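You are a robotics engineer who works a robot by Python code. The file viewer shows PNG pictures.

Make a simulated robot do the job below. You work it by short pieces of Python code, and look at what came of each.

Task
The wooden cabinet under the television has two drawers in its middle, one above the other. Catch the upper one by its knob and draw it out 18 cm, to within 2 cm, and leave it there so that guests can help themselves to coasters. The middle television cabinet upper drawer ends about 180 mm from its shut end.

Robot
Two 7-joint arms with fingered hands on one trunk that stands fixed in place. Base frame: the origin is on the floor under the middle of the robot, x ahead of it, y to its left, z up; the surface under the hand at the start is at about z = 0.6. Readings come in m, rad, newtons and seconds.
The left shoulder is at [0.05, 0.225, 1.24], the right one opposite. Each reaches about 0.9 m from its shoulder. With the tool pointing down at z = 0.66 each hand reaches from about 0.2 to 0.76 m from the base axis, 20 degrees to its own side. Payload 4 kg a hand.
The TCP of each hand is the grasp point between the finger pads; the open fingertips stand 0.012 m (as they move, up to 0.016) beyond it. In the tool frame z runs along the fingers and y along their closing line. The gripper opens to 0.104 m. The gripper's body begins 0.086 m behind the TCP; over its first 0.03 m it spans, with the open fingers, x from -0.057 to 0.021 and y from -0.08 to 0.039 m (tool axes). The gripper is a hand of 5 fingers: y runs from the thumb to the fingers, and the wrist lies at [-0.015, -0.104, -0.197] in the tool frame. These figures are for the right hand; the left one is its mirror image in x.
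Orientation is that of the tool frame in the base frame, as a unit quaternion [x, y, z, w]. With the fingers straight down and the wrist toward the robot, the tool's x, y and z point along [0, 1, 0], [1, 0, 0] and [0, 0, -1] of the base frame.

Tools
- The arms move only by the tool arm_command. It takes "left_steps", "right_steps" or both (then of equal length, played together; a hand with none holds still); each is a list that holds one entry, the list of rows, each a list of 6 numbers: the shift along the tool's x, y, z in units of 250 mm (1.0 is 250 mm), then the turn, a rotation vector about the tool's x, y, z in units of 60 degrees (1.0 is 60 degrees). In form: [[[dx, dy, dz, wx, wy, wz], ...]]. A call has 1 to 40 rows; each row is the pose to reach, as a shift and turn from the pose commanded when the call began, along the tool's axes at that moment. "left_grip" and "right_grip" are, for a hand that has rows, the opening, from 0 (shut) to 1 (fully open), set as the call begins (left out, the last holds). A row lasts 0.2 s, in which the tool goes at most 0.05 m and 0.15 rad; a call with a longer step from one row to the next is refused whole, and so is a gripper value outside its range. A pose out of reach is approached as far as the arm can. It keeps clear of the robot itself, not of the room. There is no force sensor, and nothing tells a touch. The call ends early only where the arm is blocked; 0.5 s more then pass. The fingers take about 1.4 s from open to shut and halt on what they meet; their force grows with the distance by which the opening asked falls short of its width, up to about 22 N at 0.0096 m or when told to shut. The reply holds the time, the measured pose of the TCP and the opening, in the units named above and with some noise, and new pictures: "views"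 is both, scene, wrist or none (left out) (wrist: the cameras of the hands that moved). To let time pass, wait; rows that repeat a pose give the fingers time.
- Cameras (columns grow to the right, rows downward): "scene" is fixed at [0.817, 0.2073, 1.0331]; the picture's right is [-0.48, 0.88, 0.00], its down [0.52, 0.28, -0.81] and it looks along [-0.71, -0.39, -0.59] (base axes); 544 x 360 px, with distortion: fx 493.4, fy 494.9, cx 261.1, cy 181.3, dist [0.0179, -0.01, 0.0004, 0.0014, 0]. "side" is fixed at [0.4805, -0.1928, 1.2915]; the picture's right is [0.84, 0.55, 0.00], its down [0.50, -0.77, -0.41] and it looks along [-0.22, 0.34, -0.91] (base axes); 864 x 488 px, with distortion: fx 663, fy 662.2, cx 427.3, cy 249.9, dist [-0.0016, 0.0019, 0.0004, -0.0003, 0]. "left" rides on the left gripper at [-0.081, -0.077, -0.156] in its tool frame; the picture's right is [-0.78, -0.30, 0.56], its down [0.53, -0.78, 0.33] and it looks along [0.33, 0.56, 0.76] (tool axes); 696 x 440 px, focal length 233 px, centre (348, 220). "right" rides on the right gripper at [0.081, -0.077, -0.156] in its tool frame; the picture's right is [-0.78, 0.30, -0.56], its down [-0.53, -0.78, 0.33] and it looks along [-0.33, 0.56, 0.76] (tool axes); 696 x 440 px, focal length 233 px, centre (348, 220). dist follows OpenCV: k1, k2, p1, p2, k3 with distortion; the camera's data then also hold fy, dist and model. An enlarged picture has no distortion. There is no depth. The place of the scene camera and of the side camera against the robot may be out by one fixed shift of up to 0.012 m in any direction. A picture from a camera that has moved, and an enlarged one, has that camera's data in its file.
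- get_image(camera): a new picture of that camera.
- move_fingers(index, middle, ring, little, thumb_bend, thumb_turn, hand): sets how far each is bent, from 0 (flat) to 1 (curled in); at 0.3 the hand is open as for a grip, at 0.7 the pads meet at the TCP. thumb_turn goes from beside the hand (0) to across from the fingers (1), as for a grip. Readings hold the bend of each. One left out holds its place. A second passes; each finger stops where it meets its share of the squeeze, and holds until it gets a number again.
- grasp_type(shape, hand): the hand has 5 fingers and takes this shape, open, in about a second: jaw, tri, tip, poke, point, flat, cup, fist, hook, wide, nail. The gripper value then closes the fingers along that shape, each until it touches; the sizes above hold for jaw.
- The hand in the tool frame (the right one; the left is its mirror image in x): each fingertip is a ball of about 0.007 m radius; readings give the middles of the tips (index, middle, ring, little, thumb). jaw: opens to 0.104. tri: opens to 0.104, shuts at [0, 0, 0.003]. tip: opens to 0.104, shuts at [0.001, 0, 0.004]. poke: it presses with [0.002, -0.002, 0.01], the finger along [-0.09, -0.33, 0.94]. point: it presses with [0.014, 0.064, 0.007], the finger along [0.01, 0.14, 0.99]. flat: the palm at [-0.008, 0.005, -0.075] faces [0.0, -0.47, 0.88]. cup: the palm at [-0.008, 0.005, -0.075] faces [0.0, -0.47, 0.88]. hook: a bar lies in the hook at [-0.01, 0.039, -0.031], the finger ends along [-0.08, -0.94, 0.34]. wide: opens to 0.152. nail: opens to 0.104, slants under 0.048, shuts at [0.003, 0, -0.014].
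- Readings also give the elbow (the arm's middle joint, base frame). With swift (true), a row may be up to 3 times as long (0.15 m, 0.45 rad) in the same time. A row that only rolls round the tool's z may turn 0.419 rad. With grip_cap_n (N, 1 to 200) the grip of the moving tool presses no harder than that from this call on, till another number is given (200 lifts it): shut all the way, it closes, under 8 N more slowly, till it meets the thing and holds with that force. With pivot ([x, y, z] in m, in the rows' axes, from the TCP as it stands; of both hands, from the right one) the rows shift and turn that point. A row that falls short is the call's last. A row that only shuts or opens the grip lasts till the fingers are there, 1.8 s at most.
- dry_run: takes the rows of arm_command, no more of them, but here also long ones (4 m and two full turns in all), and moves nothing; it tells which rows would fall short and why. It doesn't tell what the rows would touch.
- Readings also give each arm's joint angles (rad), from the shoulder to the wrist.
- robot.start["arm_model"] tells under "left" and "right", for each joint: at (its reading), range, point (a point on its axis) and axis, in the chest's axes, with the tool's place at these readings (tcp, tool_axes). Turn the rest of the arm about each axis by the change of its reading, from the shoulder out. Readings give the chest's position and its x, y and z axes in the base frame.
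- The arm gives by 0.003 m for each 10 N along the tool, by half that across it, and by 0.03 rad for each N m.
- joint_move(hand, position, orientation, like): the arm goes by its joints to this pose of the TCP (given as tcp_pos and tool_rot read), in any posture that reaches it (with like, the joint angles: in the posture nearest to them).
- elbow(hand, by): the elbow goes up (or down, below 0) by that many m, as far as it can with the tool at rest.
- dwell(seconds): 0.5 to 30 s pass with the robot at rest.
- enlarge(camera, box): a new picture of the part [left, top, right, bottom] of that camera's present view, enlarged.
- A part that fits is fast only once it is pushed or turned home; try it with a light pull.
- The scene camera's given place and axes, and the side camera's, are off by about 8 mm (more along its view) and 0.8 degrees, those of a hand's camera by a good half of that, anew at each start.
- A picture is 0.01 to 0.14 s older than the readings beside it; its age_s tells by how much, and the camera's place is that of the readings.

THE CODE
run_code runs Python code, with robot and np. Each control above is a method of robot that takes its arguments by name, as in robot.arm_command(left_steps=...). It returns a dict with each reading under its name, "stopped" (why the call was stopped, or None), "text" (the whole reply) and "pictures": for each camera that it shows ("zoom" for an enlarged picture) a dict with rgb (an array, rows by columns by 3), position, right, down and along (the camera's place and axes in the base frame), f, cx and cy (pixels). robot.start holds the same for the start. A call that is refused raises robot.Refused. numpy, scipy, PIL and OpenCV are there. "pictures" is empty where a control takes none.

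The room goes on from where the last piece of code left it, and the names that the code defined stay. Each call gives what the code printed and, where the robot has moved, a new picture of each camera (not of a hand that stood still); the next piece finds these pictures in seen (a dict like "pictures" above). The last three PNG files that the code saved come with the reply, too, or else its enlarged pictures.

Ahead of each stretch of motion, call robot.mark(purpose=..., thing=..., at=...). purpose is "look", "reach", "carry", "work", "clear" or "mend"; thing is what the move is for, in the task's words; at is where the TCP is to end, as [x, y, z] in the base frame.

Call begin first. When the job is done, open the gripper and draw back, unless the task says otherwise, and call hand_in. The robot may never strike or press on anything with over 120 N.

Request:
begin()

```text
The code runs in /workdir/runs/start0.
time: 0.0
left_tcp_pos: [0.4899, 0.147, 0.693]
left_tool_rot: [0.732, 0.681, 0.0, 0.0]
left_opening: 0.1033
left_shape: jaw
left_bend: [0.3, 0.3, 0.3, 0.3, 0.3, 0.97]
left_fingertips: [[-0.0056, 0.0578, 0.0027], [0.0107, 0.0593, 0.0038], [0.0279, 0.0596, -0.0001], [0.042, 0.057, -0.0195], [-0.0001, -0.0589, 0.0021]]
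left_joint angles: [0.03, 0.201, -0.368, 1.658, -0.017, -0.998, 0.363]
left_elbow: [0.0804, 0.2855, 0.8958]
right_tcp_pos: [0.3331, -0.2044, 0.699]
right_tool_rot: [0.733, 0.68, 0.0, 0.0]
right_opening: 0.1039
right_shape: jaw
right_bend: [0.3, 0.3, 0.3, 0.3, 0.3, 0.97]
right_fingertips: [[0.0069, 0.0581, 0.0031], [-0.0112, 0.0594, 0.004], [-0.0276, 0.0589, 0.0006], [-0.0437, 0.0569, -0.0187], [-0.0004, -0.0588, 0.0018]]
right_joint angles: [-0.473, 0.241, -0.208, 2.053, -0.155, -0.941, 0.457]
right_elbow: [-0.0911, -0.3029, 0.9263]
chest position: [0.0019, 0.0004, 1.2406]
chest axes: [[1.0, 0.0, 0.0], [0.0, 1.0, 0.0], [0.0, 0.0, 1.0]]
at 0 s; pictures: scene, right, left, side
```

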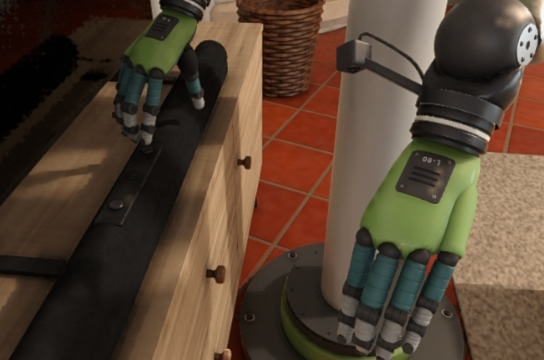

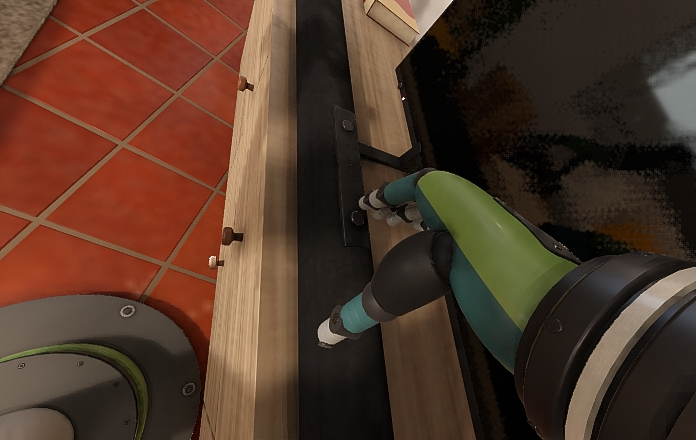

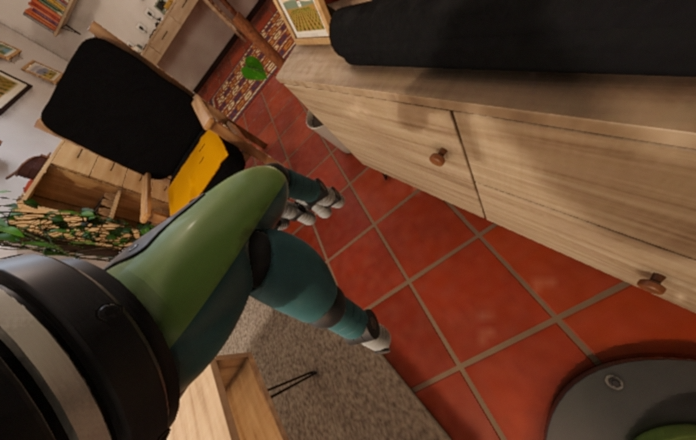

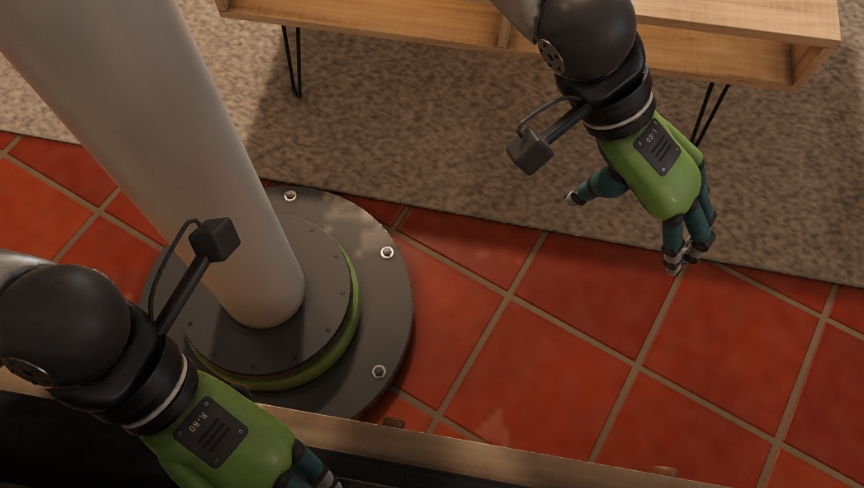

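```python
import json
print(robot.start.keys())
for k,v in robot.start['pictures'].items():
    print(k,{a:(b if a!='rgb' else b.shape) for a,b in v.items()})
print(robot.start['arm_model'])
print(robot.start.get('text'))
from PIL import Image
for k,v in robot.start['pictures'].items():
    im=Image.fromarray(v['rgb']); im.resize((im.width*2,im.height*2),Image.LANCZOS).save(f'start_{k}.png')
```

```text
dict_keys(['stopped', 'text', 'time', 'left_tcp_pos', 'left_tool_rot', 'left_opening', 'left_shape', 'left_bend', 'left_fingertips', 'left_joint angles', 'left_elbow', 'right_tcp_pos', 'right_tool_rot', 'right_opening', 'right_shape', 'right_bend', 'right_fingertips', 'right_joint angles', 'right_elbow', 'chest position', 'chest axes', 'pictures', 'arm_model'])
scene {'position': array([0.817 , 0.2073, 1.0331]), 'right': array([-0.4789,  0.8778,  0.    ]), 'down': array([ 0.5194,  0.2834, -0.8062]), 'along': array([-0.7077, -0.3861, -0.5917]), 'f': 493.4, 'cx': 261.1, 'cy': 181.3, 'fy': 494.9, 'dist': array([ 0.0179, -0.01  ,  0.0004,  0.0014,  0.    ]), 'model': 'radial', 'age_s': 0.024, 'rgb': (360, 544, 3)}
right {'position': array([ 0.2614, -0.1166,  0.8539]), 'right': array([ 0.2379, -0.7947,  0.5584]), 'down': array([-0.8142, -0.4766, -0.3315]), 'along': array([ 0.5297, -0.3757, -0.7605]), 'f': 233.0, 'cx': 348.0, 'cy': 220.0, 'age_s': 0.046, 'rgb': (440, 696, 3)}
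left {'position': array([0.4083, 0.0715, 0.8479]), 'right': array([-0.3511, -0.7526, -0.5571]), 'down': array([-0.7365,  0.5893, -0.3319]), 'along': array([ 0.5782,  0.2937, -0.7612]), 'f': 233.0, 'cx': 348.0, 'cy': 220.0, 'age_s': 0.034, 'rgb': (440, 696, 3)}
side {'position': array([ 0.4805, -0.1928,  1.2915]), 'right': array([0.8373, 0.5467, 0.    ]), 'down': array([ 0.4997, -0.7653, -0.4057]), 'along': array([-0.2218,  0.3397, -0.914 ]), 'f': 663.0, 'cx': 427.3, 'cy': 249.9, 'fy': 662.2, 'dist': array([-0.0016,  0.0019,  0.0004, -0.0003,  0.    ]), 'model': 'radial', 'age_s': 0.032, 'rgb': (488, 864, 3)}
{'left': {'at': [0.02932, 0.20141, -0.36757, 1.65719, -0.01728, -0.99833, 0.36355], 'range': [[-1.15192, 2.96706], [-0.40143, 2.56563], [-2.56563, 2.56563], [0.03491, 2.51327], [-2.86234, 2.86234], [-2.00713, 2.00713], [-3.00197, 3.00197]], 'point': [[0.05, 0.155, 0.0], [0.05, 0.225, 0.0], [0.053, 0.246, -0.1028], [0.0787, 0.288, -0.3437], [0.179, 0.2525, -0.359], [0.3875, 0.1699, -0.35], [0.4205, 0.1675, -0.3939]], 'axis': [[0.0, -1.0, 0.0], [0.9996, 0.0, 0.0292], [-0.0286, -0.2001, 0.9794], [-0.3537, -0.9144, -0.1971], [-0.929, 0.368, -0.0401], [-0.3517, -0.9113, -0.2139], [-0.6002, 0.0442, 0.7986]], 'slides': [False, False, False, False, False, False, False], 'tcp': [0.4905, 0.1473, -0.5473], 'tool_axes': [[0.0733, 0.9973, -0.0001], [0.9973, -0.0733, 0.0], [0.0, -0.0001, -1.0]]}, 'right': {'at': [-0.47351, 0.24033, -0.20787, 2.05268, -0.15586, -0.94161, 0.45763], 'range': [[-1.15192, 2.96706], [-0.40143, 2.56563], [-2.56563, 2.56563], [0.03491, 2.51327], [-2.86234, 2.86234], [-2.00713, 2.00713], [-3.00197, 3.00197]], 'point': [[0.05, -0.155, 0.0], [0.05, -0.225, 0.0], [0.0035, -0.25, -0.0908], [-0.0881, -0.3043, -0.3123], [0.013, -0.2763, -0.3357], [0.2278, -0.2116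, -0.3433], [0.2608, -0.2141, -0.3872]], 'axis': [[0.0, -1.0, 0.0], [-0.89, 0.0, 0.4561], [-0.4429, -0.2381, -0.8644], [0.29, -0.9503, 0.1132], [0.957, 0.288, -0.0336], [0.2863, -0.9205, 0.266], [0.6002, -0.0441, -0.7986]], 'slides': [False, False, False, False, False, False, False], 'tcp': [0.333, -0.2043, -0.5405], 'tool_axes': [[0.0731, 0.9973, -0.0001], [0.9973, -0.0731, 0.0], [0.0, -0.0001, -1.0]]}}
time: 0.0
left_tcp_pos: [0.4899, 0.147, 0.693]
left_tool_rot: [0.732, 0.681, 0.0, 0.0]
left_opening: 0.1033
left_shape: jaw
left_bend: [0.3, 0.3, 0.3, 0.3, 0.3, 0.97]
left_fingertips: [[-0.0056, 0.0578, 0.0027], [0.0107, 0.0593, 0.0038], [0.0279, 0.0596, -0.0001], [0.042, 0.057, -0.0195], [-0.0001, -0.0589, 0.0021]]
left_joint angles: [0.03, 0.201, -0.368, 1.658, -0.017, -0.998, 0.363]
left_elbow: [0.0804, 0.2855, 0.8958]
right_tcp_pos: [0.3331, -0.2044, 0.699]
right_tool_rot: [0.733, 0.68, 0.0, 0.0]
right_opening: 0.1039
right_shape: jaw
right_bend: [0.3, 0.3, 0.3, 0.3, 0.3, 0.97]
right_fingertips: [[0.0069, 0.0581, 0.0031], [-0.0112, 0.0594, 0.004], [-0.0276, 0.0589, 0.0006], [-0.0437, 0.0569, -0.0187], [-0.0004, -0.0588, 0.0018]]
right_joint angles: [-0.473, 0.241, -0.208, 2.053, -0.155, -0.941, 0.457]
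right_elbow: [-0.0911, -0.3029, 0.9263]
chest position: [0.0019, 0.0004, 1.2406]
chest axes: [[1.0, 0.0, 0.0], [0.0, 1.0, 0.0], [0.0, 0.0, 1.0]]
at 0 s; pictures: start_right.png, start_left.png, start_side.png
```

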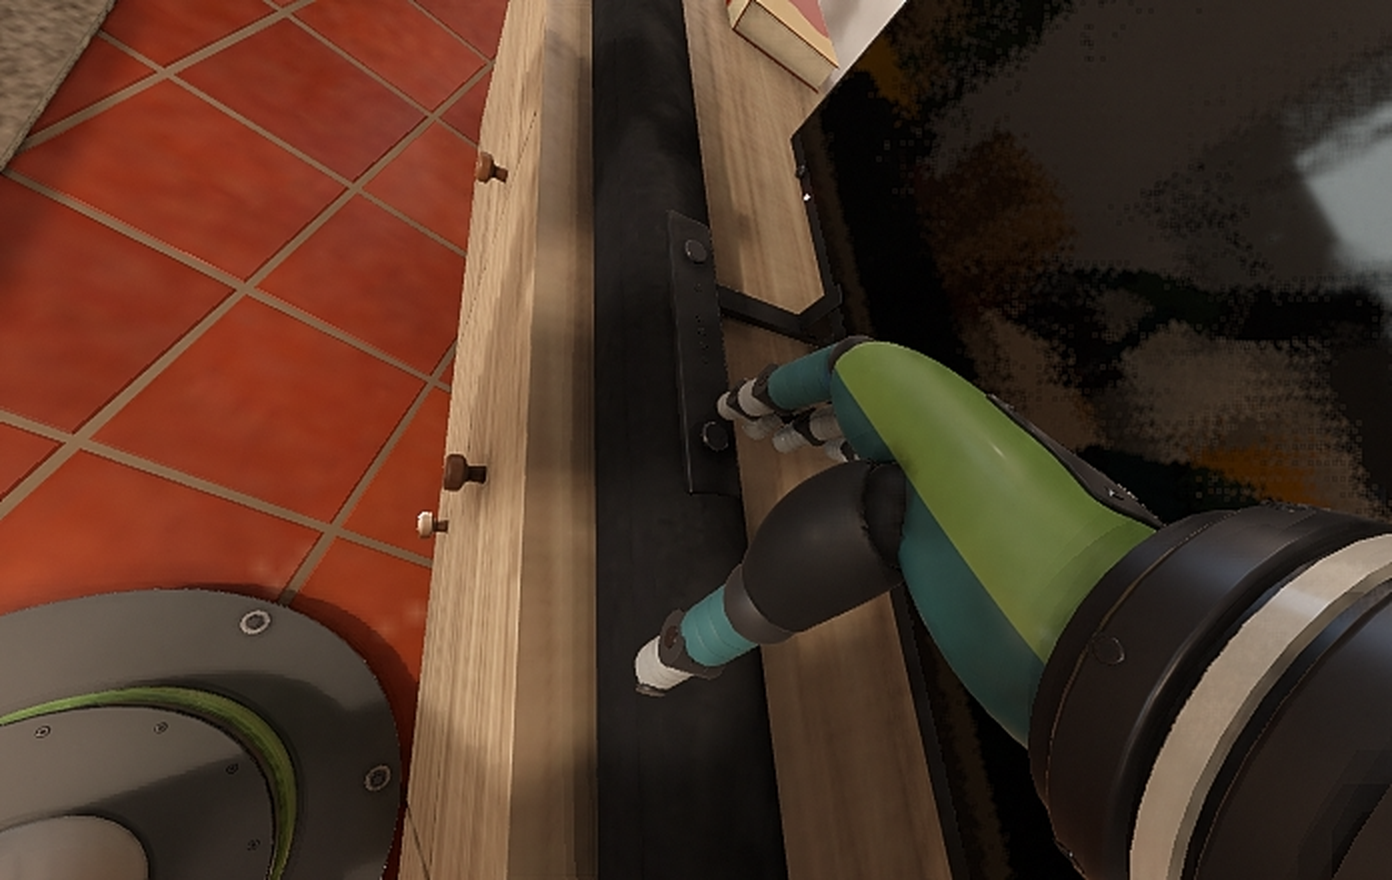

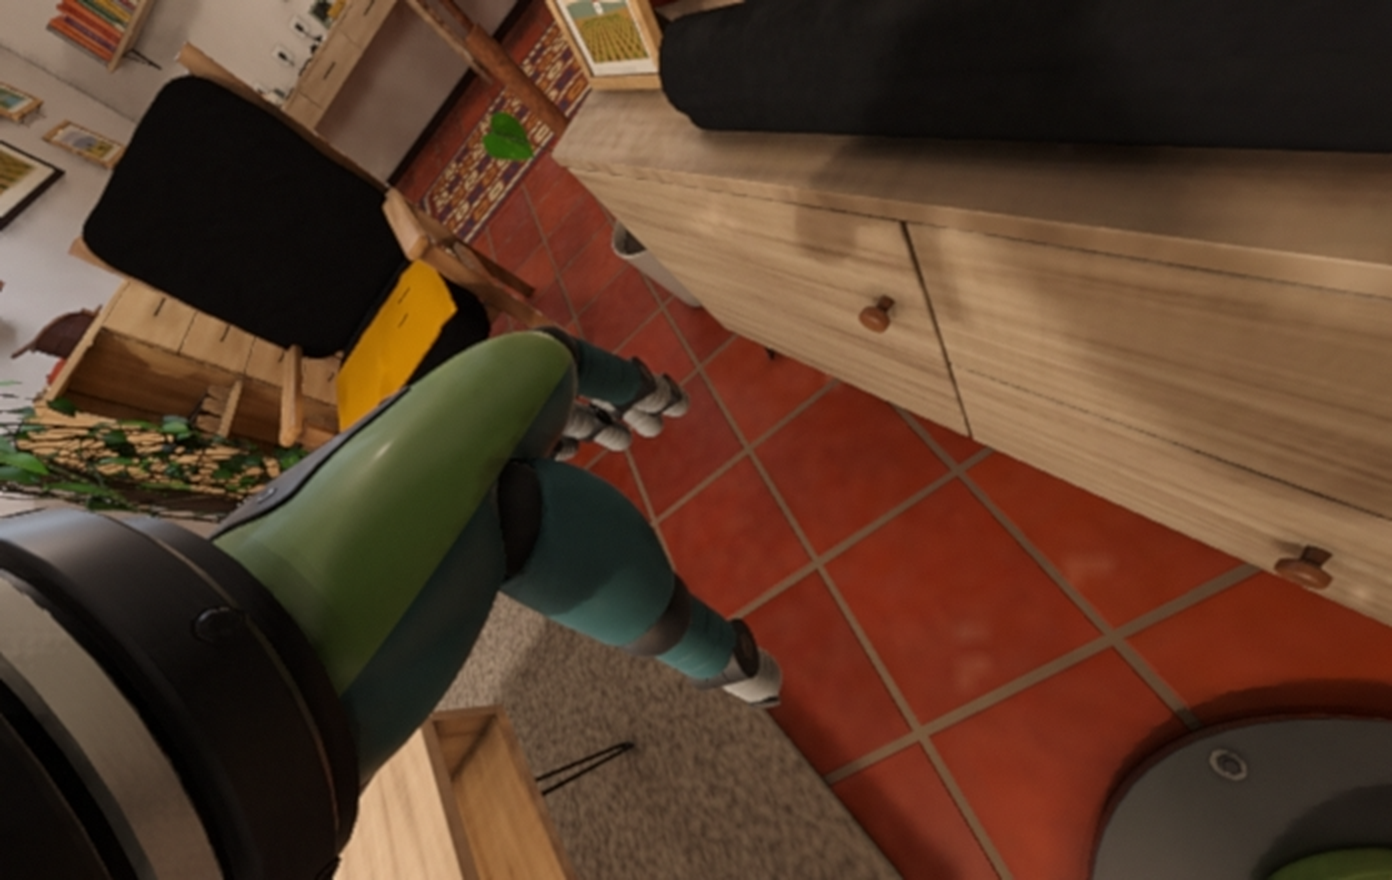

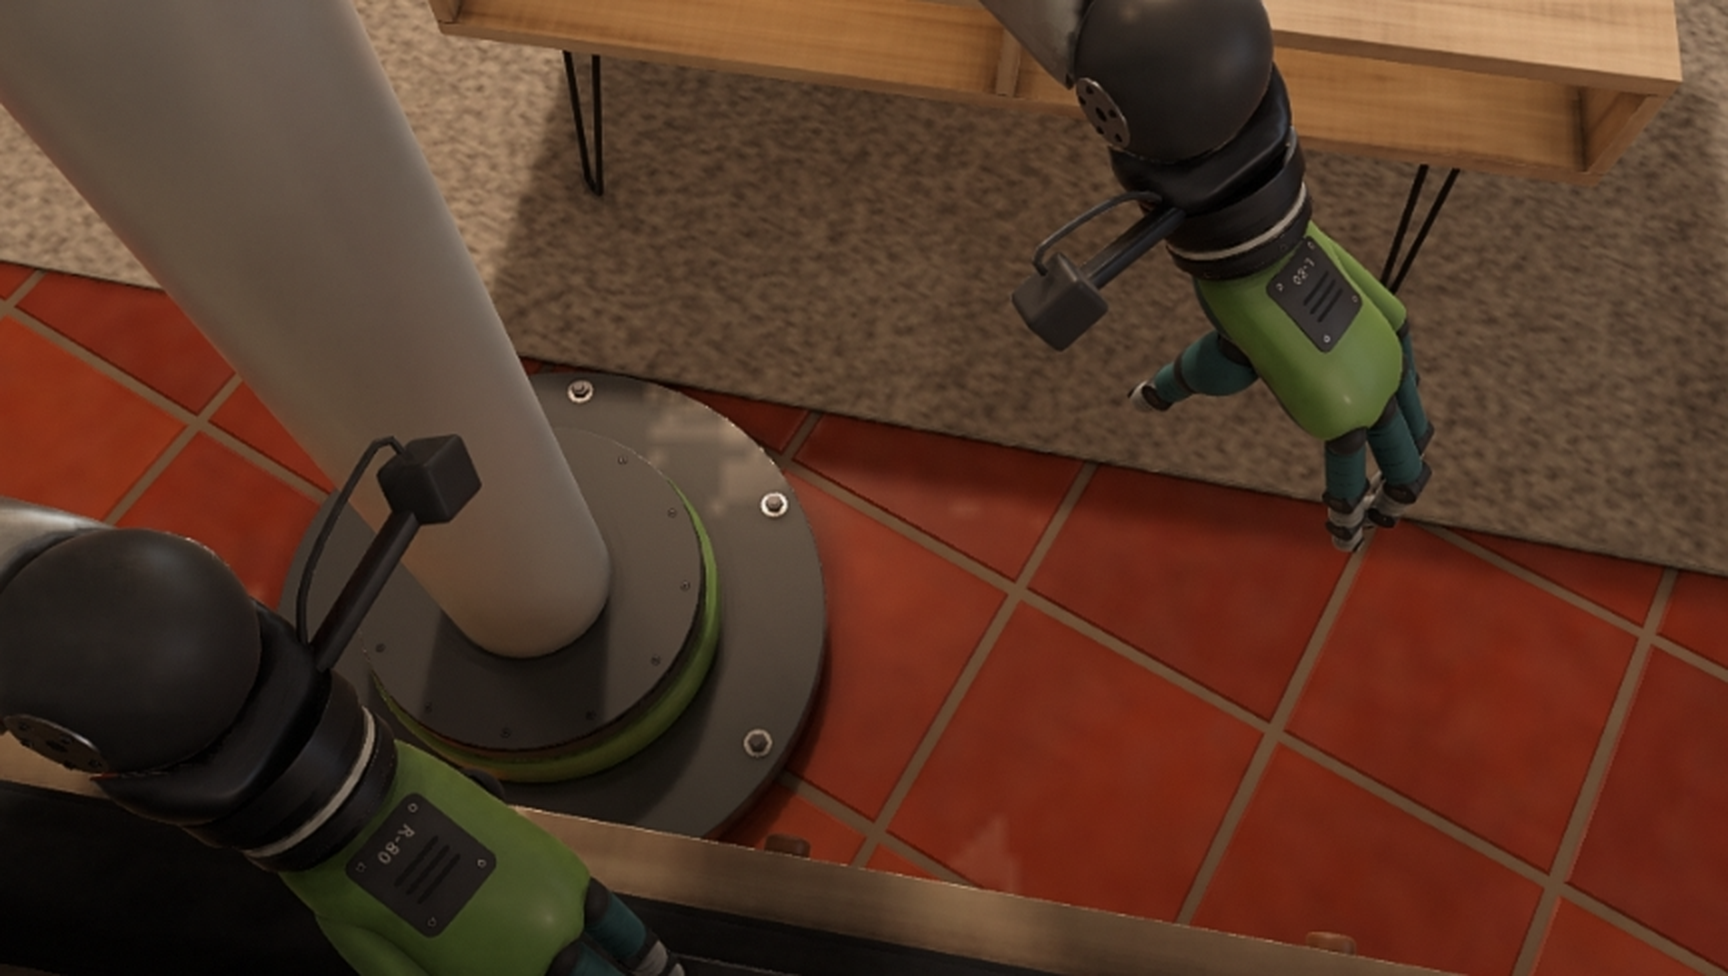

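```python
import cv2
from scipy.spatial.transform import Rotation as Rot
P0=robot.start['pictures']
def ray(c,u,v):
    fy=c.get('fy',c['f'])
    if 'dist' in c and c.get('dist') is not None:
        K=np.array([[c['f'],0,c['cx']],[0,fy,c['cy']],[0,0,1.]])
        x,y=cv2.undistortPoints(np.array([[[u,v]]],float),K,np.array(c['dist'],float))[0,0]
    else:
        x,y=(u-c['cx'])/c['f'],(v-c['cy'])/fy
    d=np.array(c['right'])*x+np.array(c['down'])*y+np.array(c['along'])
    return np.array(c['position'],float),d/np.linalg.norm(d)
def proj(c,p):
    q=np.array(p)-c['position']; x,y,z=q@c['right'],q@c['down'],q@c['along']
    x/=z;y/=z
    if c.get('dist') is not None:
        k1,k2,p1,p2,k3=c['dist']; r=x*x+y*y; s=1+k1*r+k2*r*r+k3*r**3
        x,y=x*s+2*p1*x*y+p2*(r+2*x*x),y*s+p1*(r+2*y*y)+2*p2*x*y
    return np.array([c['cx']+c['f']*x,c['cy']+c.get('fy',c['f'])*y])
def tri(rs):
    A=np.zeros((3,3));b=np.zeros(3)
    for o,d in rs:
        M=np.eye(3)-np.outer(d,d);A+=M;b+=M@o
    p=np.linalg.solve(A,b)
    return p,[float(np.linalg.norm(np.cross(p-o,d))) for o,d in rs]
def onz(r,z):
    o,d=r; return o+d*(z-o[2])/d[2]
Z={}
Z['r']=robot.enlarge(camera='right',box=[180,200,290,290])['pictures']['zoom']
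Z['s']=robot.enlarge(camera='scene',box=[160,230,290,360])['pictures']['zoom']
Z['l']=robot.enlarge(camera='left',box=[590,230,696,330])['pictures']['zoom']
for k,v in Z.items(): print(k,{a:(b if a!='rgb' else b.shape) for a,b in v.items()})
```

```text
r {'position': array([ 0.2614, -0.1166,  0.8539]), 'right': array([ 0.2379, -0.7947,  0.5584]), 'down': array([-0.8142, -0.4766, -0.3315]), 'along': array([ 0.5297, -0.3757, -0.7605]), 'f': 1139.0, 'cx': 900.4, 'cy': 97.8, 'age_s': 0.046, 'rgb': (440, 696, 3)}
s {'position': array([0.817 , 0.2073, 1.0331]), 'right': array([-0.4789,  0.8778,  0.    ]), 'down': array([ 0.5194,  0.2834, -0.8062]), 'along': array([-0.7077, -0.3861, -0.5917]), 'f': 1368.3, 'cx': 372.1, 'cy': -134.7, 'age_s': 0.024, 'rgb': (358, 544, 3)}
l {'position': array([0.4083, 0.0715, 0.8479]), 'right': array([-0.3511, -0.7526, -0.5571]), 'down': array([-0.7365,  0.5893, -0.3319]), 'along': array([ 0.5782,  0.2937, -0.7612]), 'f': 1025.1, 'cx': -835.2, 'cy': -44.0, 'age_s': 0.034, 'rgb': (440, 696, 3)}
at 0 s; pictures: 002_zoom.png, 003_zoom.png, 004_zoom.png
```

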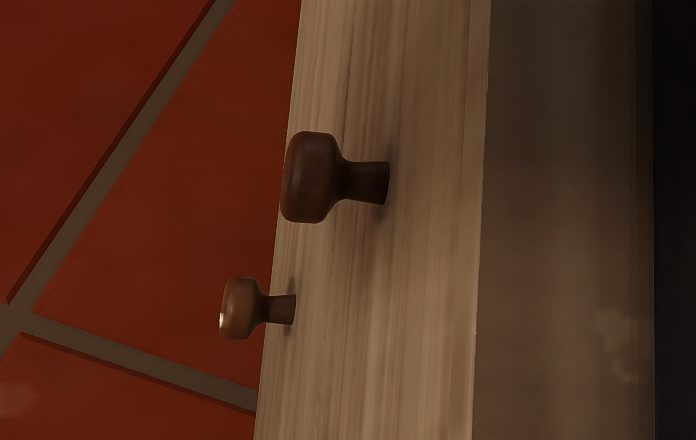

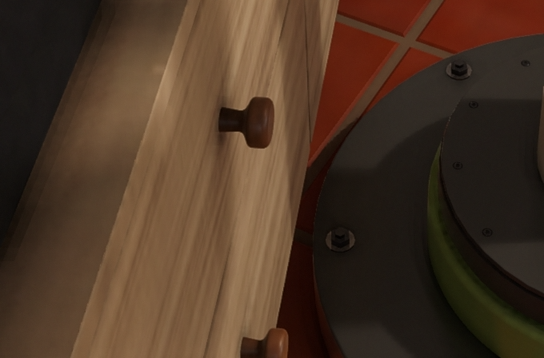

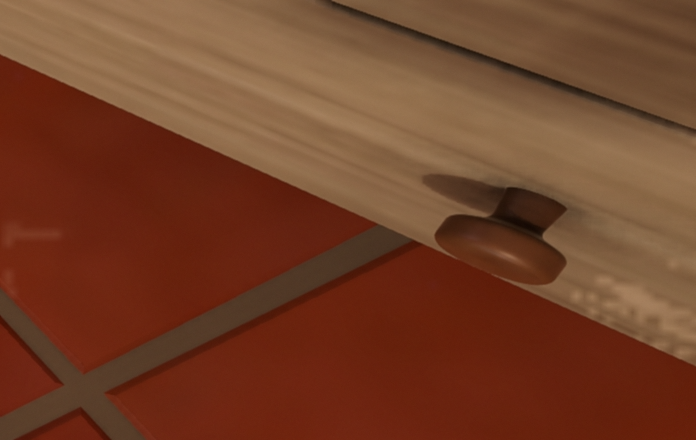

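```python
print('upper head',tri([ray(Z['r'],310,177),ray(Z['s'],260,122)]))
print('upper base',tri([ray(Z['r'],388,183),ray(Z['s'],221,120)]))
print('upper head+side',tri([ray(Z['r'],310,177),ray(Z['s'],260,122),ray(P0['side'],394,424)]))
print('lower head',tri([ray(Z['r'],240,308),ray(Z['s'],277,345),ray(Z['l'],500,250)]))
print('lower head r l',tri([ray(Z['r'],240,308),ray(Z['l'],500,250)]))
print('lower base r l',tri([ray(Z['r'],294,310),ray(Z['l'],537,203)]))
print('door',tri([ray(P0['right'],242,83),ray(P0['left'],437.5,159),ray(P0['side'],666,472)]))
print('door rl',tri([ray(P0['right'],242,83),ray(P0['left'],437.5,159)]))
Z['side']=robot.enlarge(camera='side',box=[330,380,480,470])['pictures']['zoom']
Z['side2']=robot.enlarge(camera='side',box=[600,410,750,488])['pictures']['zoom']
Z['r2']=robot.enlarge(camera='right',box=[200,30,310,130])['pictures']['zoom']
```

```text
upper head (array([ 0.38399661, -0.10877989,  0.46643555]), [0.007576312191760308, 0.0075763121917602665])
upper base (array([ 0.39273575, -0.12953246,  0.46626841]), [0.00805094647846119, 0.008050946478461234])
upper head+side (array([ 0.38035033, -0.10692714,  0.4688143 ]), [0.01060817837483638, 0.005948910280573064, 0.007489178251764764])
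lower head (array([ 0.38010465, -0.11350174,  0.25907466]), [0.008010841089199599, 0.01209686134799419, 0.008979000723441733])
lower head r l (array([ 0.37880933, -0.11573285,  0.28321359]), [0.0036648195030485583, 0.0036648195030485526])
lower base r l (array([ 0.38660513, -0.13520355,  0.28193699]), [0.004017714827108733, 0.004017714827108688])
door (array([0.66924653, 0.01193322, 0.48487474]), [0.008313307663052487, 0.0018375895195243599, 0.009988644767520994])
door rl (array([0.67825978, 0.00752457, 0.47285545]), [0.0013014104828808204, 0.001301410482880626])
at 0 s; pictures: 005_zoom.png, 006_zoom.png, 007_zoom.png
```

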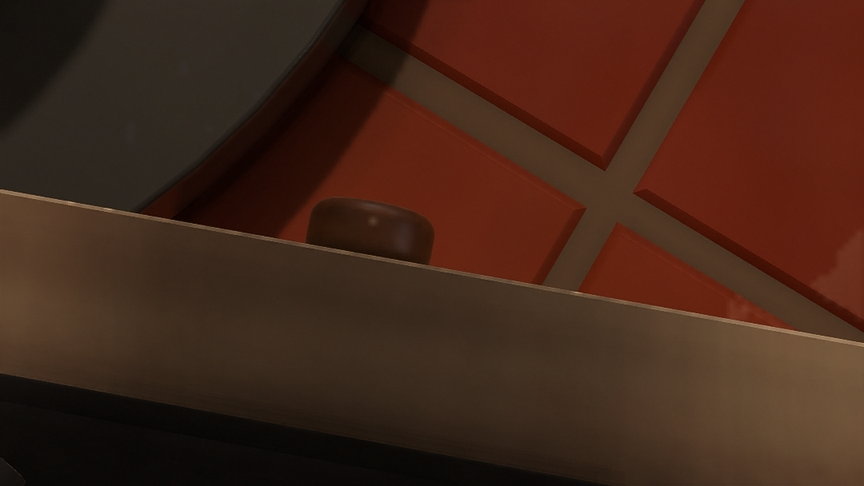

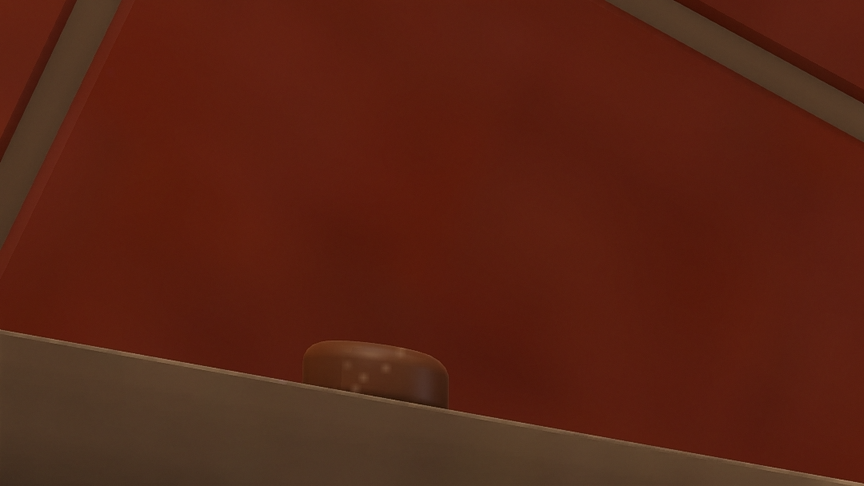

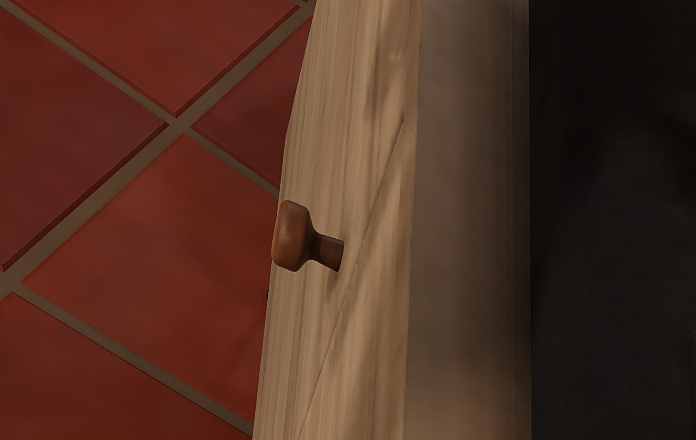

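```python
pts={'side':[(510,294),(637,365),(777,442),(824,318),(438,416),(98,211),(393,229)],
'right':[(38,220),(122,144),(166,264),(216,189),(177,94),(215,59),(82,36),(142,6)],
'left':[(556,319),(409,281),(459,367),(479,234),(374,224),(333,152)],
'scene':[(311,194),(274,244),(274,138),(302,108),(335,84)]}
for k,l in pts.items():
    for p in l: print(k,p,onz(ray(P0[k],*p),0).round(3))
im=Image.fromarray(P0['scene']['rgb']); im.resize((im.width*3,im.height*3),Image.LANCZOS).save('start_scene3.png')
```

```text
side (510, 294) [0.365 0.297 0.   ]
side (637, 365) [0.651 0.305 0.   ]
side (777, 442) [0.937 0.316 0.   ]
side (824, 318) [0.928 0.602 0.   ]
side (438, 416) [0.375 0.006 0.   ]
side (98, 211) [-0.487 -0.029  0.   ]
side (393, 229) [0.078 0.288 0.   ]
right (38, 220) [0.382 0.271 0.   ]
right (122, 144) [0.665 0.277 0.   ]
right (166, 264) [ 0.39  -0.011 -0.   ]
right (216, 189) [ 0.678 -0.003  0.   ]
right (177, 94) [0.947 0.284 0.   ]
right (215, 59) [ 1.222  0.292 -0.   ]
right (82, 36) [0.939 0.566 0.   ]
right (142, 6) [1.221 0.571 0.   ]
left (556, 319) [ 0.379 -0.006  0.   ]
left (409, 281) [0.659 0.286 0.   ]
left (459, 367) [0.371 0.282 0.   ]
left (479, 234) [ 0.669 -0.001  0.   ]
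left (374, 224) [0.947 0.296 0.   ]
left (333, 152) [1.509 0.301 0.   ]
scene (311, 194) [-0.436 -0.282  0.   ]
scene (274, 244) [-0.158 -0.28   0.   ]
scene (274, 138) [-0.701 -0.562  0.   ]
scene (302, 108) [-0.986 -0.57   0.   ]
scene (335, 84) [-1.284 -0.533  0.   ]
at 0 s; pictures: start_scene3.png
```

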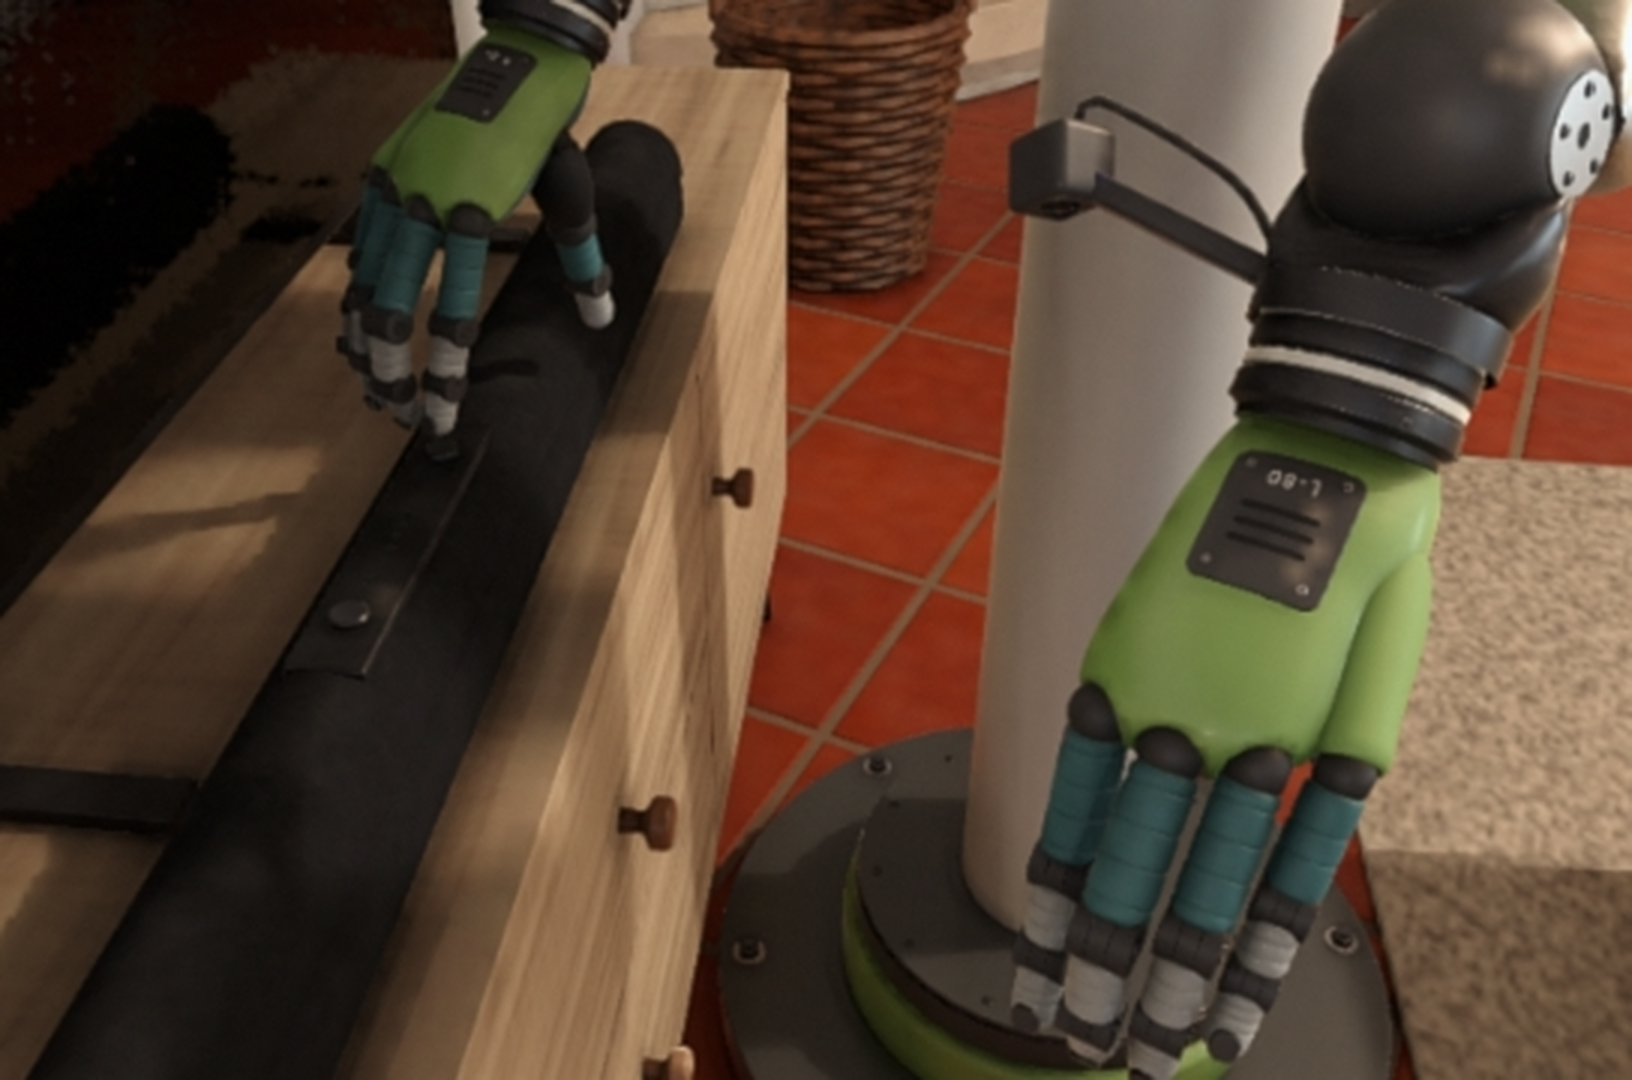

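```python
from scipy.optimize import least_squares
S=robot.start
def tipw(r,h,i): return np.array(r[h+'_tcp_pos'])+Rot.from_quat(r[h+'_tool_rot']).apply(r[h+'_fingertips'][i])
sc={'right':2,'left':2,'side':2,'scene':3}
grid={'right':[((77,441),(0,1)),((244,288),(1,1)),((333,527),(0,0)),((433,378),(1,0)),((354,188),(2,1)),((430,118),(3,1)),((164,73),(2,2)),((284,12),(3,2))],
'left':[((1113,637),(0,0)),((818,563),(1,1)),((919,735),(0,1)),((957,470),(1,0)),((749,448),(2,1)),((666,304),(4,1))],
'side':[((1019,588),(0,1)),((1274,729),(1,1)),((1554,884),(2,1)),((1648,636),(2,2)),((876,833),(0,0)),((197,422),(-3,0)),((787,458),(-1,1))],
'scene':[((931,581),(-3,-1)),((822,733),(-2,-1)),((816,412),(-4,-2)),((902,325),(-5,-2))]}
bolts={'side':[(580,391),(774,504),(758,743)],'right':[(256,622),(377,778)],'left':[(1228,765)],'scene':[(877,766),(748,951),(1341,939)]}
for k,l in bolts.items():
    for p in l:
        q=onz(ray(P0[k],p[0]/sc[k],p[1]/sc[k]),0.03); print(k,q.round(3),np.hypot(*q[:2]).round(3),np.degrees(np.arctan2(q[1],q[0])).round(1))
for k in P0:
    for h in ('left','right'):
        print(k,h,[(proj(P0[k],tipw(S,h,i))*sc[k]).round() for i in (0,1,4)])
```

```text
side [-0.144  0.222  0.03 ] 0.265 123.1
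side [0.107 0.226 0.03 ] 0.25 64.7
side [0.237 0.011 0.03 ] 0.237 2.6
right [ 0.254 -0.007  0.03 ] 0.254 -1.6
right [ 0.128 -0.222  0.03 ] 0.257 -60.0
left [ 0.239 -0.006  0.03 ] 0.24 -1.5
scene [-0.113 -0.199  0.03 ] 0.229 -119.6
scene [ 0.133 -0.2    0.03 ] 0.24 -56.3
scene [-0.117  0.23   0.03 ] 0.258 117.0
scene left [array([1022.,  955.]), array([1073.,  988.]), array([1188.,  722.])]
scene right [array([434., 397.]), array([403., 389.]), array([587., 290.])]
right left [array([ 115., -333.]), array([  68., -375.]), array([-388., -431.])]
right right [array([718., 413.]), array([746., 432.]), array([643., 680.])]
left left [array([674., 416.]), array([649., 433.]), array([754., 685.])]
left right [array([ 6062., -1341.]), array([ 7569., -1965.]), array([-2980.,   567.])]
side left [array([1339.,  550.]), array([1357.,  528.]), array([1142.,  413.])]
side right [array([667., 982.]), array([ 641., 1020.]), array([455., 825.])]
at 0 s; pictures: none, as the robot has not moved
```

```python
cams=['scene','side','right','left']
bang={'side':[120,60,0],'right':[0,-60],'left':[0],'scene':[-120,-60,120]}
def corr(c,x):
    R=Rot.from_rotvec(x[:3]); d=dict(c)
    for a in ('right','down','along'): d[a]=R.apply(c[a])
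    d['position']=np.array(c['position'])+x[3:6]; return d
tipobs=[('scene','right',4,(598,313)),('scene','right',0,(440,420)),('scene','left',0,(1036,1003)),('side','left',4,(1142,394)),('side','left',0,(1346,535))]
def unpack(x):
    C={k:x[6*i:6*i+6] for i,k in enumerate(cams)}
    return C,x[24:28],x[28:30],x[30:33],x[33:36],x[36],x[37],x[38:41]
def res(x):
    C,g,b,up,door,zl,L,d2=unpack(x); r=[]
    for k in cams:
        fx=k in('scene','side')
        r+=list(C[k][:3]/np.radians(0.5 if fx else 0.28)); r+=list(C[k][3:]/(0.008 if fx else 0.003))
        c=corr(P0[k],C[k])
        ca,sa=np.cos(g[2]),np.sin(g[2])
        for p,(i,j) in grid[k]:
            w=np.array([g[0]+g[3]*(i*ca-j*sa),g[1]+g[3]*(i*sa+j*ca),0])
            r+=list((proj(c,w)-np.array(p)/sc[k])/0.8)
        for p,a in zip(bolts[k],bang[k]):
            w=np.array([b[0]*np.cos(np.radians(a)),b[0]*np.sin(np.radians(a)),b[1]])
            r+=list((proj(c,w)-np.array(p)/sc[k])/0.8)
    for k,h,i,p in tipobs:
        r+=list((proj(corr(P0[k],C[k]),tipw(S,h,i))-np.array(p)/sc[k])/2.5)
    n=np.array([-(door-up)[1],(door-up)[0],0]);n/=np.linalg.norm(n)
    low=np.array([up[0],up[1],zl])
    for z,k,w,p,s in [('r','right',up,(310,177),3),('s','scene',up,(259,122),2),('r','right',low,(240,308),3),('s','scene',low,(276,346),4),('l','left',low,(500,249),4),
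                    ('r','right',up-L*n,(388,183),3),('s','scene',up-L*n,(222,120),2),('r','right',low-L*n,(294,310),3),('l','left',low-L*n,(536,205),5),
                    ('side','side',up,(370,235),8),('side2','side',door,(376,377),8),('r2','right',door,(292,236),3)]:
        r+=list((proj(corr(Z[z],C[k]),w)-p)/s)
    r+=list((proj(corr(P0['left'],C['left']),door)-np.array([875,318])/2)/0.8)
    r+=list((proj(corr(P0['scene'],C['scene']),d2)-np.array([742,487])/3)/0.8)
    r+=[(d2[2]-door[2])/0.001,((d2-up)@n)/0.001]
    return np.array(r)
x0=np.r_[np.zeros(24),0.38,0,0.03,0.286,0.25,0.03,0.38,-0.11,0.47,0.67,0.01,0.47,0.27,0.023,0.09,-0.23,0.47]
sol=least_squares(res,x0)
C,g,b,up,door,zl,L,d2=unpack(sol.x)
np.set_printoptions(precision=4,suppress=True)
print(sol.cost,len(sol.fun),np.abs(sol.fun).max())
for k in cams: print(k,np.degrees(C[k][:3]),C[k][3:])
print(g,b,up,door,zl,L,d2)
print('angle',np.degrees(np.arctan2(*(door-up)[[1,0]])),np.linalg.norm(door-up),np.linalg.norm(d2-up))
cov=np.linalg.inv(sol.jac.T@sol.jac); print(np.sqrt(np.diag(cov))[30:38])
print(sol.fun.round(1))
```

```text
28.414129475644412 132 2.157037517597189
scene [-0.4512  0.3277  0.1579] [-0.0057 -0.0055  0.0031]
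side [-0.3753 -0.3476 -0.7071] [-0.004  -0.0009 -0.007 ]
right [0.4885 0.0476 0.1014] [-0.006   0.0023  0.0032]
left [ 0.1482 -0.2099  0.0595] [ 0.0003  0.0022 -0.0037]
[ 0.3833 -0.0019  0.0269  0.2848] [0.2463 0.0426] [ 0.3779 -0.1102  0.4798] [0.674  0.0129 0.4757] 0.2745563057488674 0.021448412929579226 [ 0.0857 -0.2317  0.4757]
angle 22.580738023484802 0.3207169007809917 0.31642826295131504
[0.0012 0.001  0.002  0.0022 0.0014 0.0029 0.0031 0.0008]
[-0.9  0.7  0.3 -0.7 -0.7  0.4 -0.4  0.2 -0.  -0.   0.6 -0.3 -0.4 -0.2
  0.5 -0.   0.5 -0.3 -0.3  0.4 -0.8 -0.7 -1.4 -0.5 -0.1 -0.9 -0.2  1.
  0.4  0.7  0.2 -0.1 -0.1 -0.8  1.2 -0.9  0.7 -1.2 -2.2  1.5  0.5 -0.8
  0.2  0.2 -0.7  0.2  1.7  0.2  0.4 -2.   0.8  1.1 -0.4 -0.4 -0.1  0.1
 -0.4  1.  -0.6  1.6  0.2 -0.2  1.6 -0.9  0.3 -0.4 -0.5 -0.3  0.4  0.5
  0.7  0.2  0.5 -0.7  0.2  0.1  0.7 -1.2 -0.5  0.2 -0.1 -0.3  0.2 -1.5
  0.8  0.3  0.5  0.4 -1.1  0.8 -0.2  0.  -0.1  0.5  0.5  0.8  0.7 -0.5
  0.2  0.1 -0.7 -0.9  0.4  0.3 -0.1  0.1 -0.2 -0.3 -0.1  0.3 -0.2  0.8
 -0.7  0.2 -0.7 -0.4 -0.3 -0.6  0.3 -0.5  0.2  0.2 -0.1  0.3  0.  -0.3
  0.1  0.3 -0.  -0.  -0.   0. ]
at 0 s; pictures: none, as the robot has not moved
```

```python
CC={k:corr(P0[k],C[k]) for k in cams}
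def R_(k,p): return ray(CC[k],p[0]/sc[k],p[1]/sc[k])
for z in (0.59,0.6,0.61):
  for k,a,b_ in [('side',(520,807),(1500,976)),('scene',(785,75),(455,1080)),('right',(545,10),(508,870)),('left',(560,150),(1390,262))]:
    p,q=onz(R_(k,a),z),onz(R_(k,b_),z); d=q-p
    ang=np.degrees(np.arctan(d[1]/d[0])); th=np.radians(22.6); n=np.array([-np.sin(th),np.cos(th),0])
    print(z,k,round(ang,2),((p-up)@n).round(4),((q-up)@n).round(4))
t=np.array([np.cos(th),np.sin(th),0])
def onface(r,off=-L):
    o,d=r; p=o+d*(((up+off*n)-o)@n)/(d@n); return np.array([(p-up)@t,(p-up)@n,p[2]])
for p in [(903,222),(971,437),(945,372),(1390,515),(1390,293),(1390,622)]: print('left face',p,onface(R_('left',p)))
for p in [(700,375),(714,750)]: print('scene face',p,onface(R_('scene',p)))
print('knob t,n',up@t,up@n)
# column silhouettes: distance of rays from the base axis
for k,p in [('scene',(1035,100)),('scene',(1005,450)),('scene',(968,800)),('scene',(1335,30)),('side',(355,10)),('side',(520,360)),('side',(605,550)),('side',(10,120)),('side',(300,460)),('side',(430,600))]:
    o,d=R_(k,p); s=-(o[:2]@d[:2])/(d[:2]@d[:2]); q=o+s*d; print(k,p,q,np.hypot(*q[:2]).round(4))
```

```text
0.59 side 22.9 -0.0192 -0.0166
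0.59 scene 22.54 -0.0244 -0.0255
0.59 right 22.63 -0.0234 -0.0237
0.59 left 22.09 -0.0394 -0.0327
0.6 side 22.9 -0.0206 -0.018
0.6 scene 22.54 -0.0211 -0.0222
0.6 right 22.63 -0.0209 -0.0212
0.6 left 22.09 -0.0316 -0.0252
0.61 side 22.9 -0.022 -0.0194
0.61 scene 22.54 -0.0179 -0.0189
0.61 right 22.63 -0.0184 -0.0187
0.61 left 22.09 -0.0238 -0.0177
left face (903, 222) [ 0.2802 -0.0214  0.5832]
left face (971, 437) [ 0.283  -0.0214  0.161 ]
left face (945, 372) [ 0.2884 -0.0214  0.3542]
left face (1390, 515) [ 0.0075 -0.0214  0.3901]
left face (1390, 293) [ 0.0791 -0.0214  0.5886]
left face (1390, 622) [-0.0707 -0.0214  0.1731]
scene face (700, 375) [-0.2924 -0.0214  0.5748]
scene face (714, 750) [-0.2848 -0.0214  0.2579]
knob t,n 0.30653062231474565 -0.2469671454562733
scene (1035, 100) [ 0.0245 -0.0707  0.7504] 0.0748
scene (1005, 450) [ 0.0234 -0.0683  0.5197] 0.0722
scene (968, 800) [ 0.0243 -0.0703  0.199 ] 0.0744
scene (1335, 30) [-0.0116  0.0753  0.7995] 0.0761
side (355, 10) [0.0384 0.065  0.8104] 0.0755
side (520, 360) [0.0389 0.0657 0.481 ] 0.0763
side (605, 550) [0.0371 0.0634 0.1207] 0.0734
side (10, 120) [-0.0179 -0.0734  0.8382] 0.0755
side (300, 460) [-0.0183 -0.0782  0.5113] 0.0803
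side (430, 600) [-0.0181 -0.0758  0.2308] 0.0779
at 0 s; pictures: none, as the robot has not moved
```

```python
U=np.array([0,0,1.])
def ori(al,be):
    al,be=np.radians(al),np.radians(be)
    u=U*np.cos(be)+t*np.sin(be); y=t*np.cos(be)-U*np.sin(be)
    z=-(np.cos(al)*u+np.sin(al)*n); x=np.cross(y,z)
    return Rot.from_matrix(np.c_[x,y,z])
def rows(p0,R0,poses):
    return [list(map(float,np.r_[R0.inv().apply(p-p0)/0.25,(R0.inv()*R).as_rotvec()/np.radians(60)])) for p,R in poses]
sh=np.array([0.05,0.225,1.2406])+[0.0019,0.0004,0]
for al in (25,30,35,40,45):
    print(al,[round(float(np.linalg.norm(up+ori(al,be).apply([0.015,-0.104,-0.197-0.005])-sh)),4) for be in (0,5,10,15,20,25)])
p0=np.array(S['left_tcp_pos']);R0=Rot.from_quat(S['left_tool_rot'])
for al,be in [(30,15),(35,15),(40,15)]:
    Rg=ori(al,be); zt=Rg.apply([0,0,1]); pg=up-0.005*zt
    r=robot.dry_run(left_steps=[rows(p0,R0,[(pg-0.07*zt,Rg),(pg,Rg),(pg+0.09*n,Rg),(pg+0.18*n,Rg),(pg+0.18*n-0.1*zt,Rg)])])
    print(al,be,r['text'])
```

```text
25 [0.6773, 0.6719, 0.6682, 0.6663, 0.6662, 0.6679]
30 [0.6781, 0.6724, 0.6684, 0.6661, 0.6655, 0.6667]
35 [0.6809, 0.675, 0.6706, 0.6678, 0.6667, 0.6673]
40 [0.6856, 0.6794, 0.6746, 0.6714, 0.6697, 0.6696]
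45 [0.6922, 0.6857, 0.6805, 0.6767, 0.6744, 0.6735]
30 15 every row is in reach
left fingertips at the last pose, as now bent (base frame): [[0.365, 0.129, 0.553], [0.359, 0.142, 0.543], [0.352, 0.157, 0.538], [0.343, 0.178, 0.548], [0.258, 0.091, 0.581]]
35 15 every row is in reach
left fingertips at the last pose, as now bent (base frame): [[0.361, 0.136, 0.549], [0.355, 0.148, 0.538], [0.348, 0.162, 0.532], [0.338, 0.183, 0.539], [0.254, 0.098, 0.576]]
40 15 every row is in reach
left fingertips at the last pose, as now bent (base frame): [[0.357, 0.142, 0.544], [0.351, 0.153, 0.532], [0.344, 0.167, 0.524], [0.333, 0.188, 0.53], [0.25, 0.104, 0.571]]
at 0 s; pictures: scene, side
```

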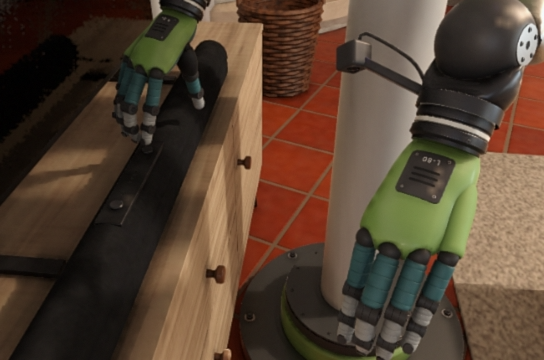

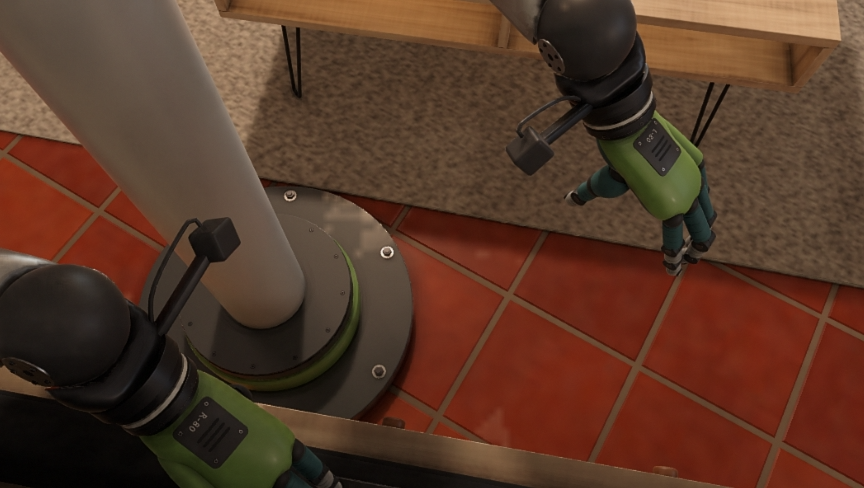

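```python
from scipy.spatial.transform import Slerp
Rg=ori(32,15); zt=Rg.apply([0,0,1]); pg=up-0.005*zt
pre=pg-0.06*zt
ease=lambda s:0.5-0.5*np.cos(np.pi*s)
N=13; sl=Slerp([0,1],Rot.concatenate([R0,Rg])); ctl=pre-0.07*zt
poses=[]
for i in range(1,N+1):
    s=ease(i/N); poses.append(((1-s)**2*p0+2*s*(1-s)*ctl+s*s*pre, sl(ease(min(1,i/(N-1))))))
pp=[(p0,R0)]+poses
print(max(np.linalg.norm(a[0]-b[0]) for a,b in zip(pp,pp[1:])),max((a[1].inv()*b[1]).magnitude() for a,b in zip(pp,pp[1:])))
rw=rows(p0,R0,poses)
d=robot.dry_run(left_steps=[rw]); print(d['text'])
if 'every row is in reach' in d['text']:
    robot.mark(purpose='reach',thing='knob of the upper middle drawer',at=list(map(float,pre)))
    r1=robot.arm_command(left_steps=[rw],left_grip=0.6,views='both'); print(r1['text']); print(pre,Rg.as_quat())
```

```text
0.03999224352676901 0.1049537296374991
every row is in reach
left fingertips at the last pose, as now bent (base frame): [[0.433, -0.057, 0.518], [0.426, -0.045, 0.509], [0.419, -0.03, 0.503], [0.41, -0.009, 0.512], [0.326, -0.095, 0.546]]
time: 3.2
left_tcp_pos: [0.3789, -0.0731, 0.5327]
left_tool_rot: [0.499, 0.812, -0.257, 0.159]
left_opening: 0.0632
left_shape: jaw
left_bend: [0.46, 0.46, 0.46, 0.46, 0.46, 0.99]
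left_fingertips: [[-0.0056, 0.0381, 0.0041], [0.0107, 0.0379, 0.0039], [0.027, 0.0391, 0.0003], [0.0437, 0.0402, -0.0123], [-0.0003, -0.0394, 0.0039]]
left_joint angles: [0.014, -0.04, -0.71, 1.026, -0.412, -0.49, 1.66]
left_elbow: [0.0695, 0.1962, 0.8916]
right_tcp_pos: [0.3332, -0.2044, 0.699]
right_tool_rot: [0.733, 0.68, 0.0, 0.0]
right_opening: 0.1039
right_shape: jaw
right_bend: [0.3, 0.3, 0.3, 0.3, 0.3, 0.97]
right_fingertips: [[0.0069, 0.0581, 0.0031], [-0.0112, 0.0594, 0.004], [-0.0276, 0.0589, 0.0006], [-0.0437, 0.0569, -0.0187], [-0.0004, -0.0588, 0.0018]]
right_joint angles: [-0.473, 0.241, -0.208, 2.053, -0.155, -0.941, 0.457]
right_elbow: [-0.0911, -0.3029, 0.9263]
left joints allow a turn about the tool's z of: [1.571, -0.349]
chest position: [0.0019, 0.0004, 1.2406]
chest axes: [[1.0, 0.0, 0.0], [0.0, 1.0, 0.0], [0.0, 0.0, 1.0]]
[ 0.3778 -0.0729  0.533 ] [ 0.4989  0.8128 -0.256   0.1577]
at 3 s; pictures: scene, left, side
```

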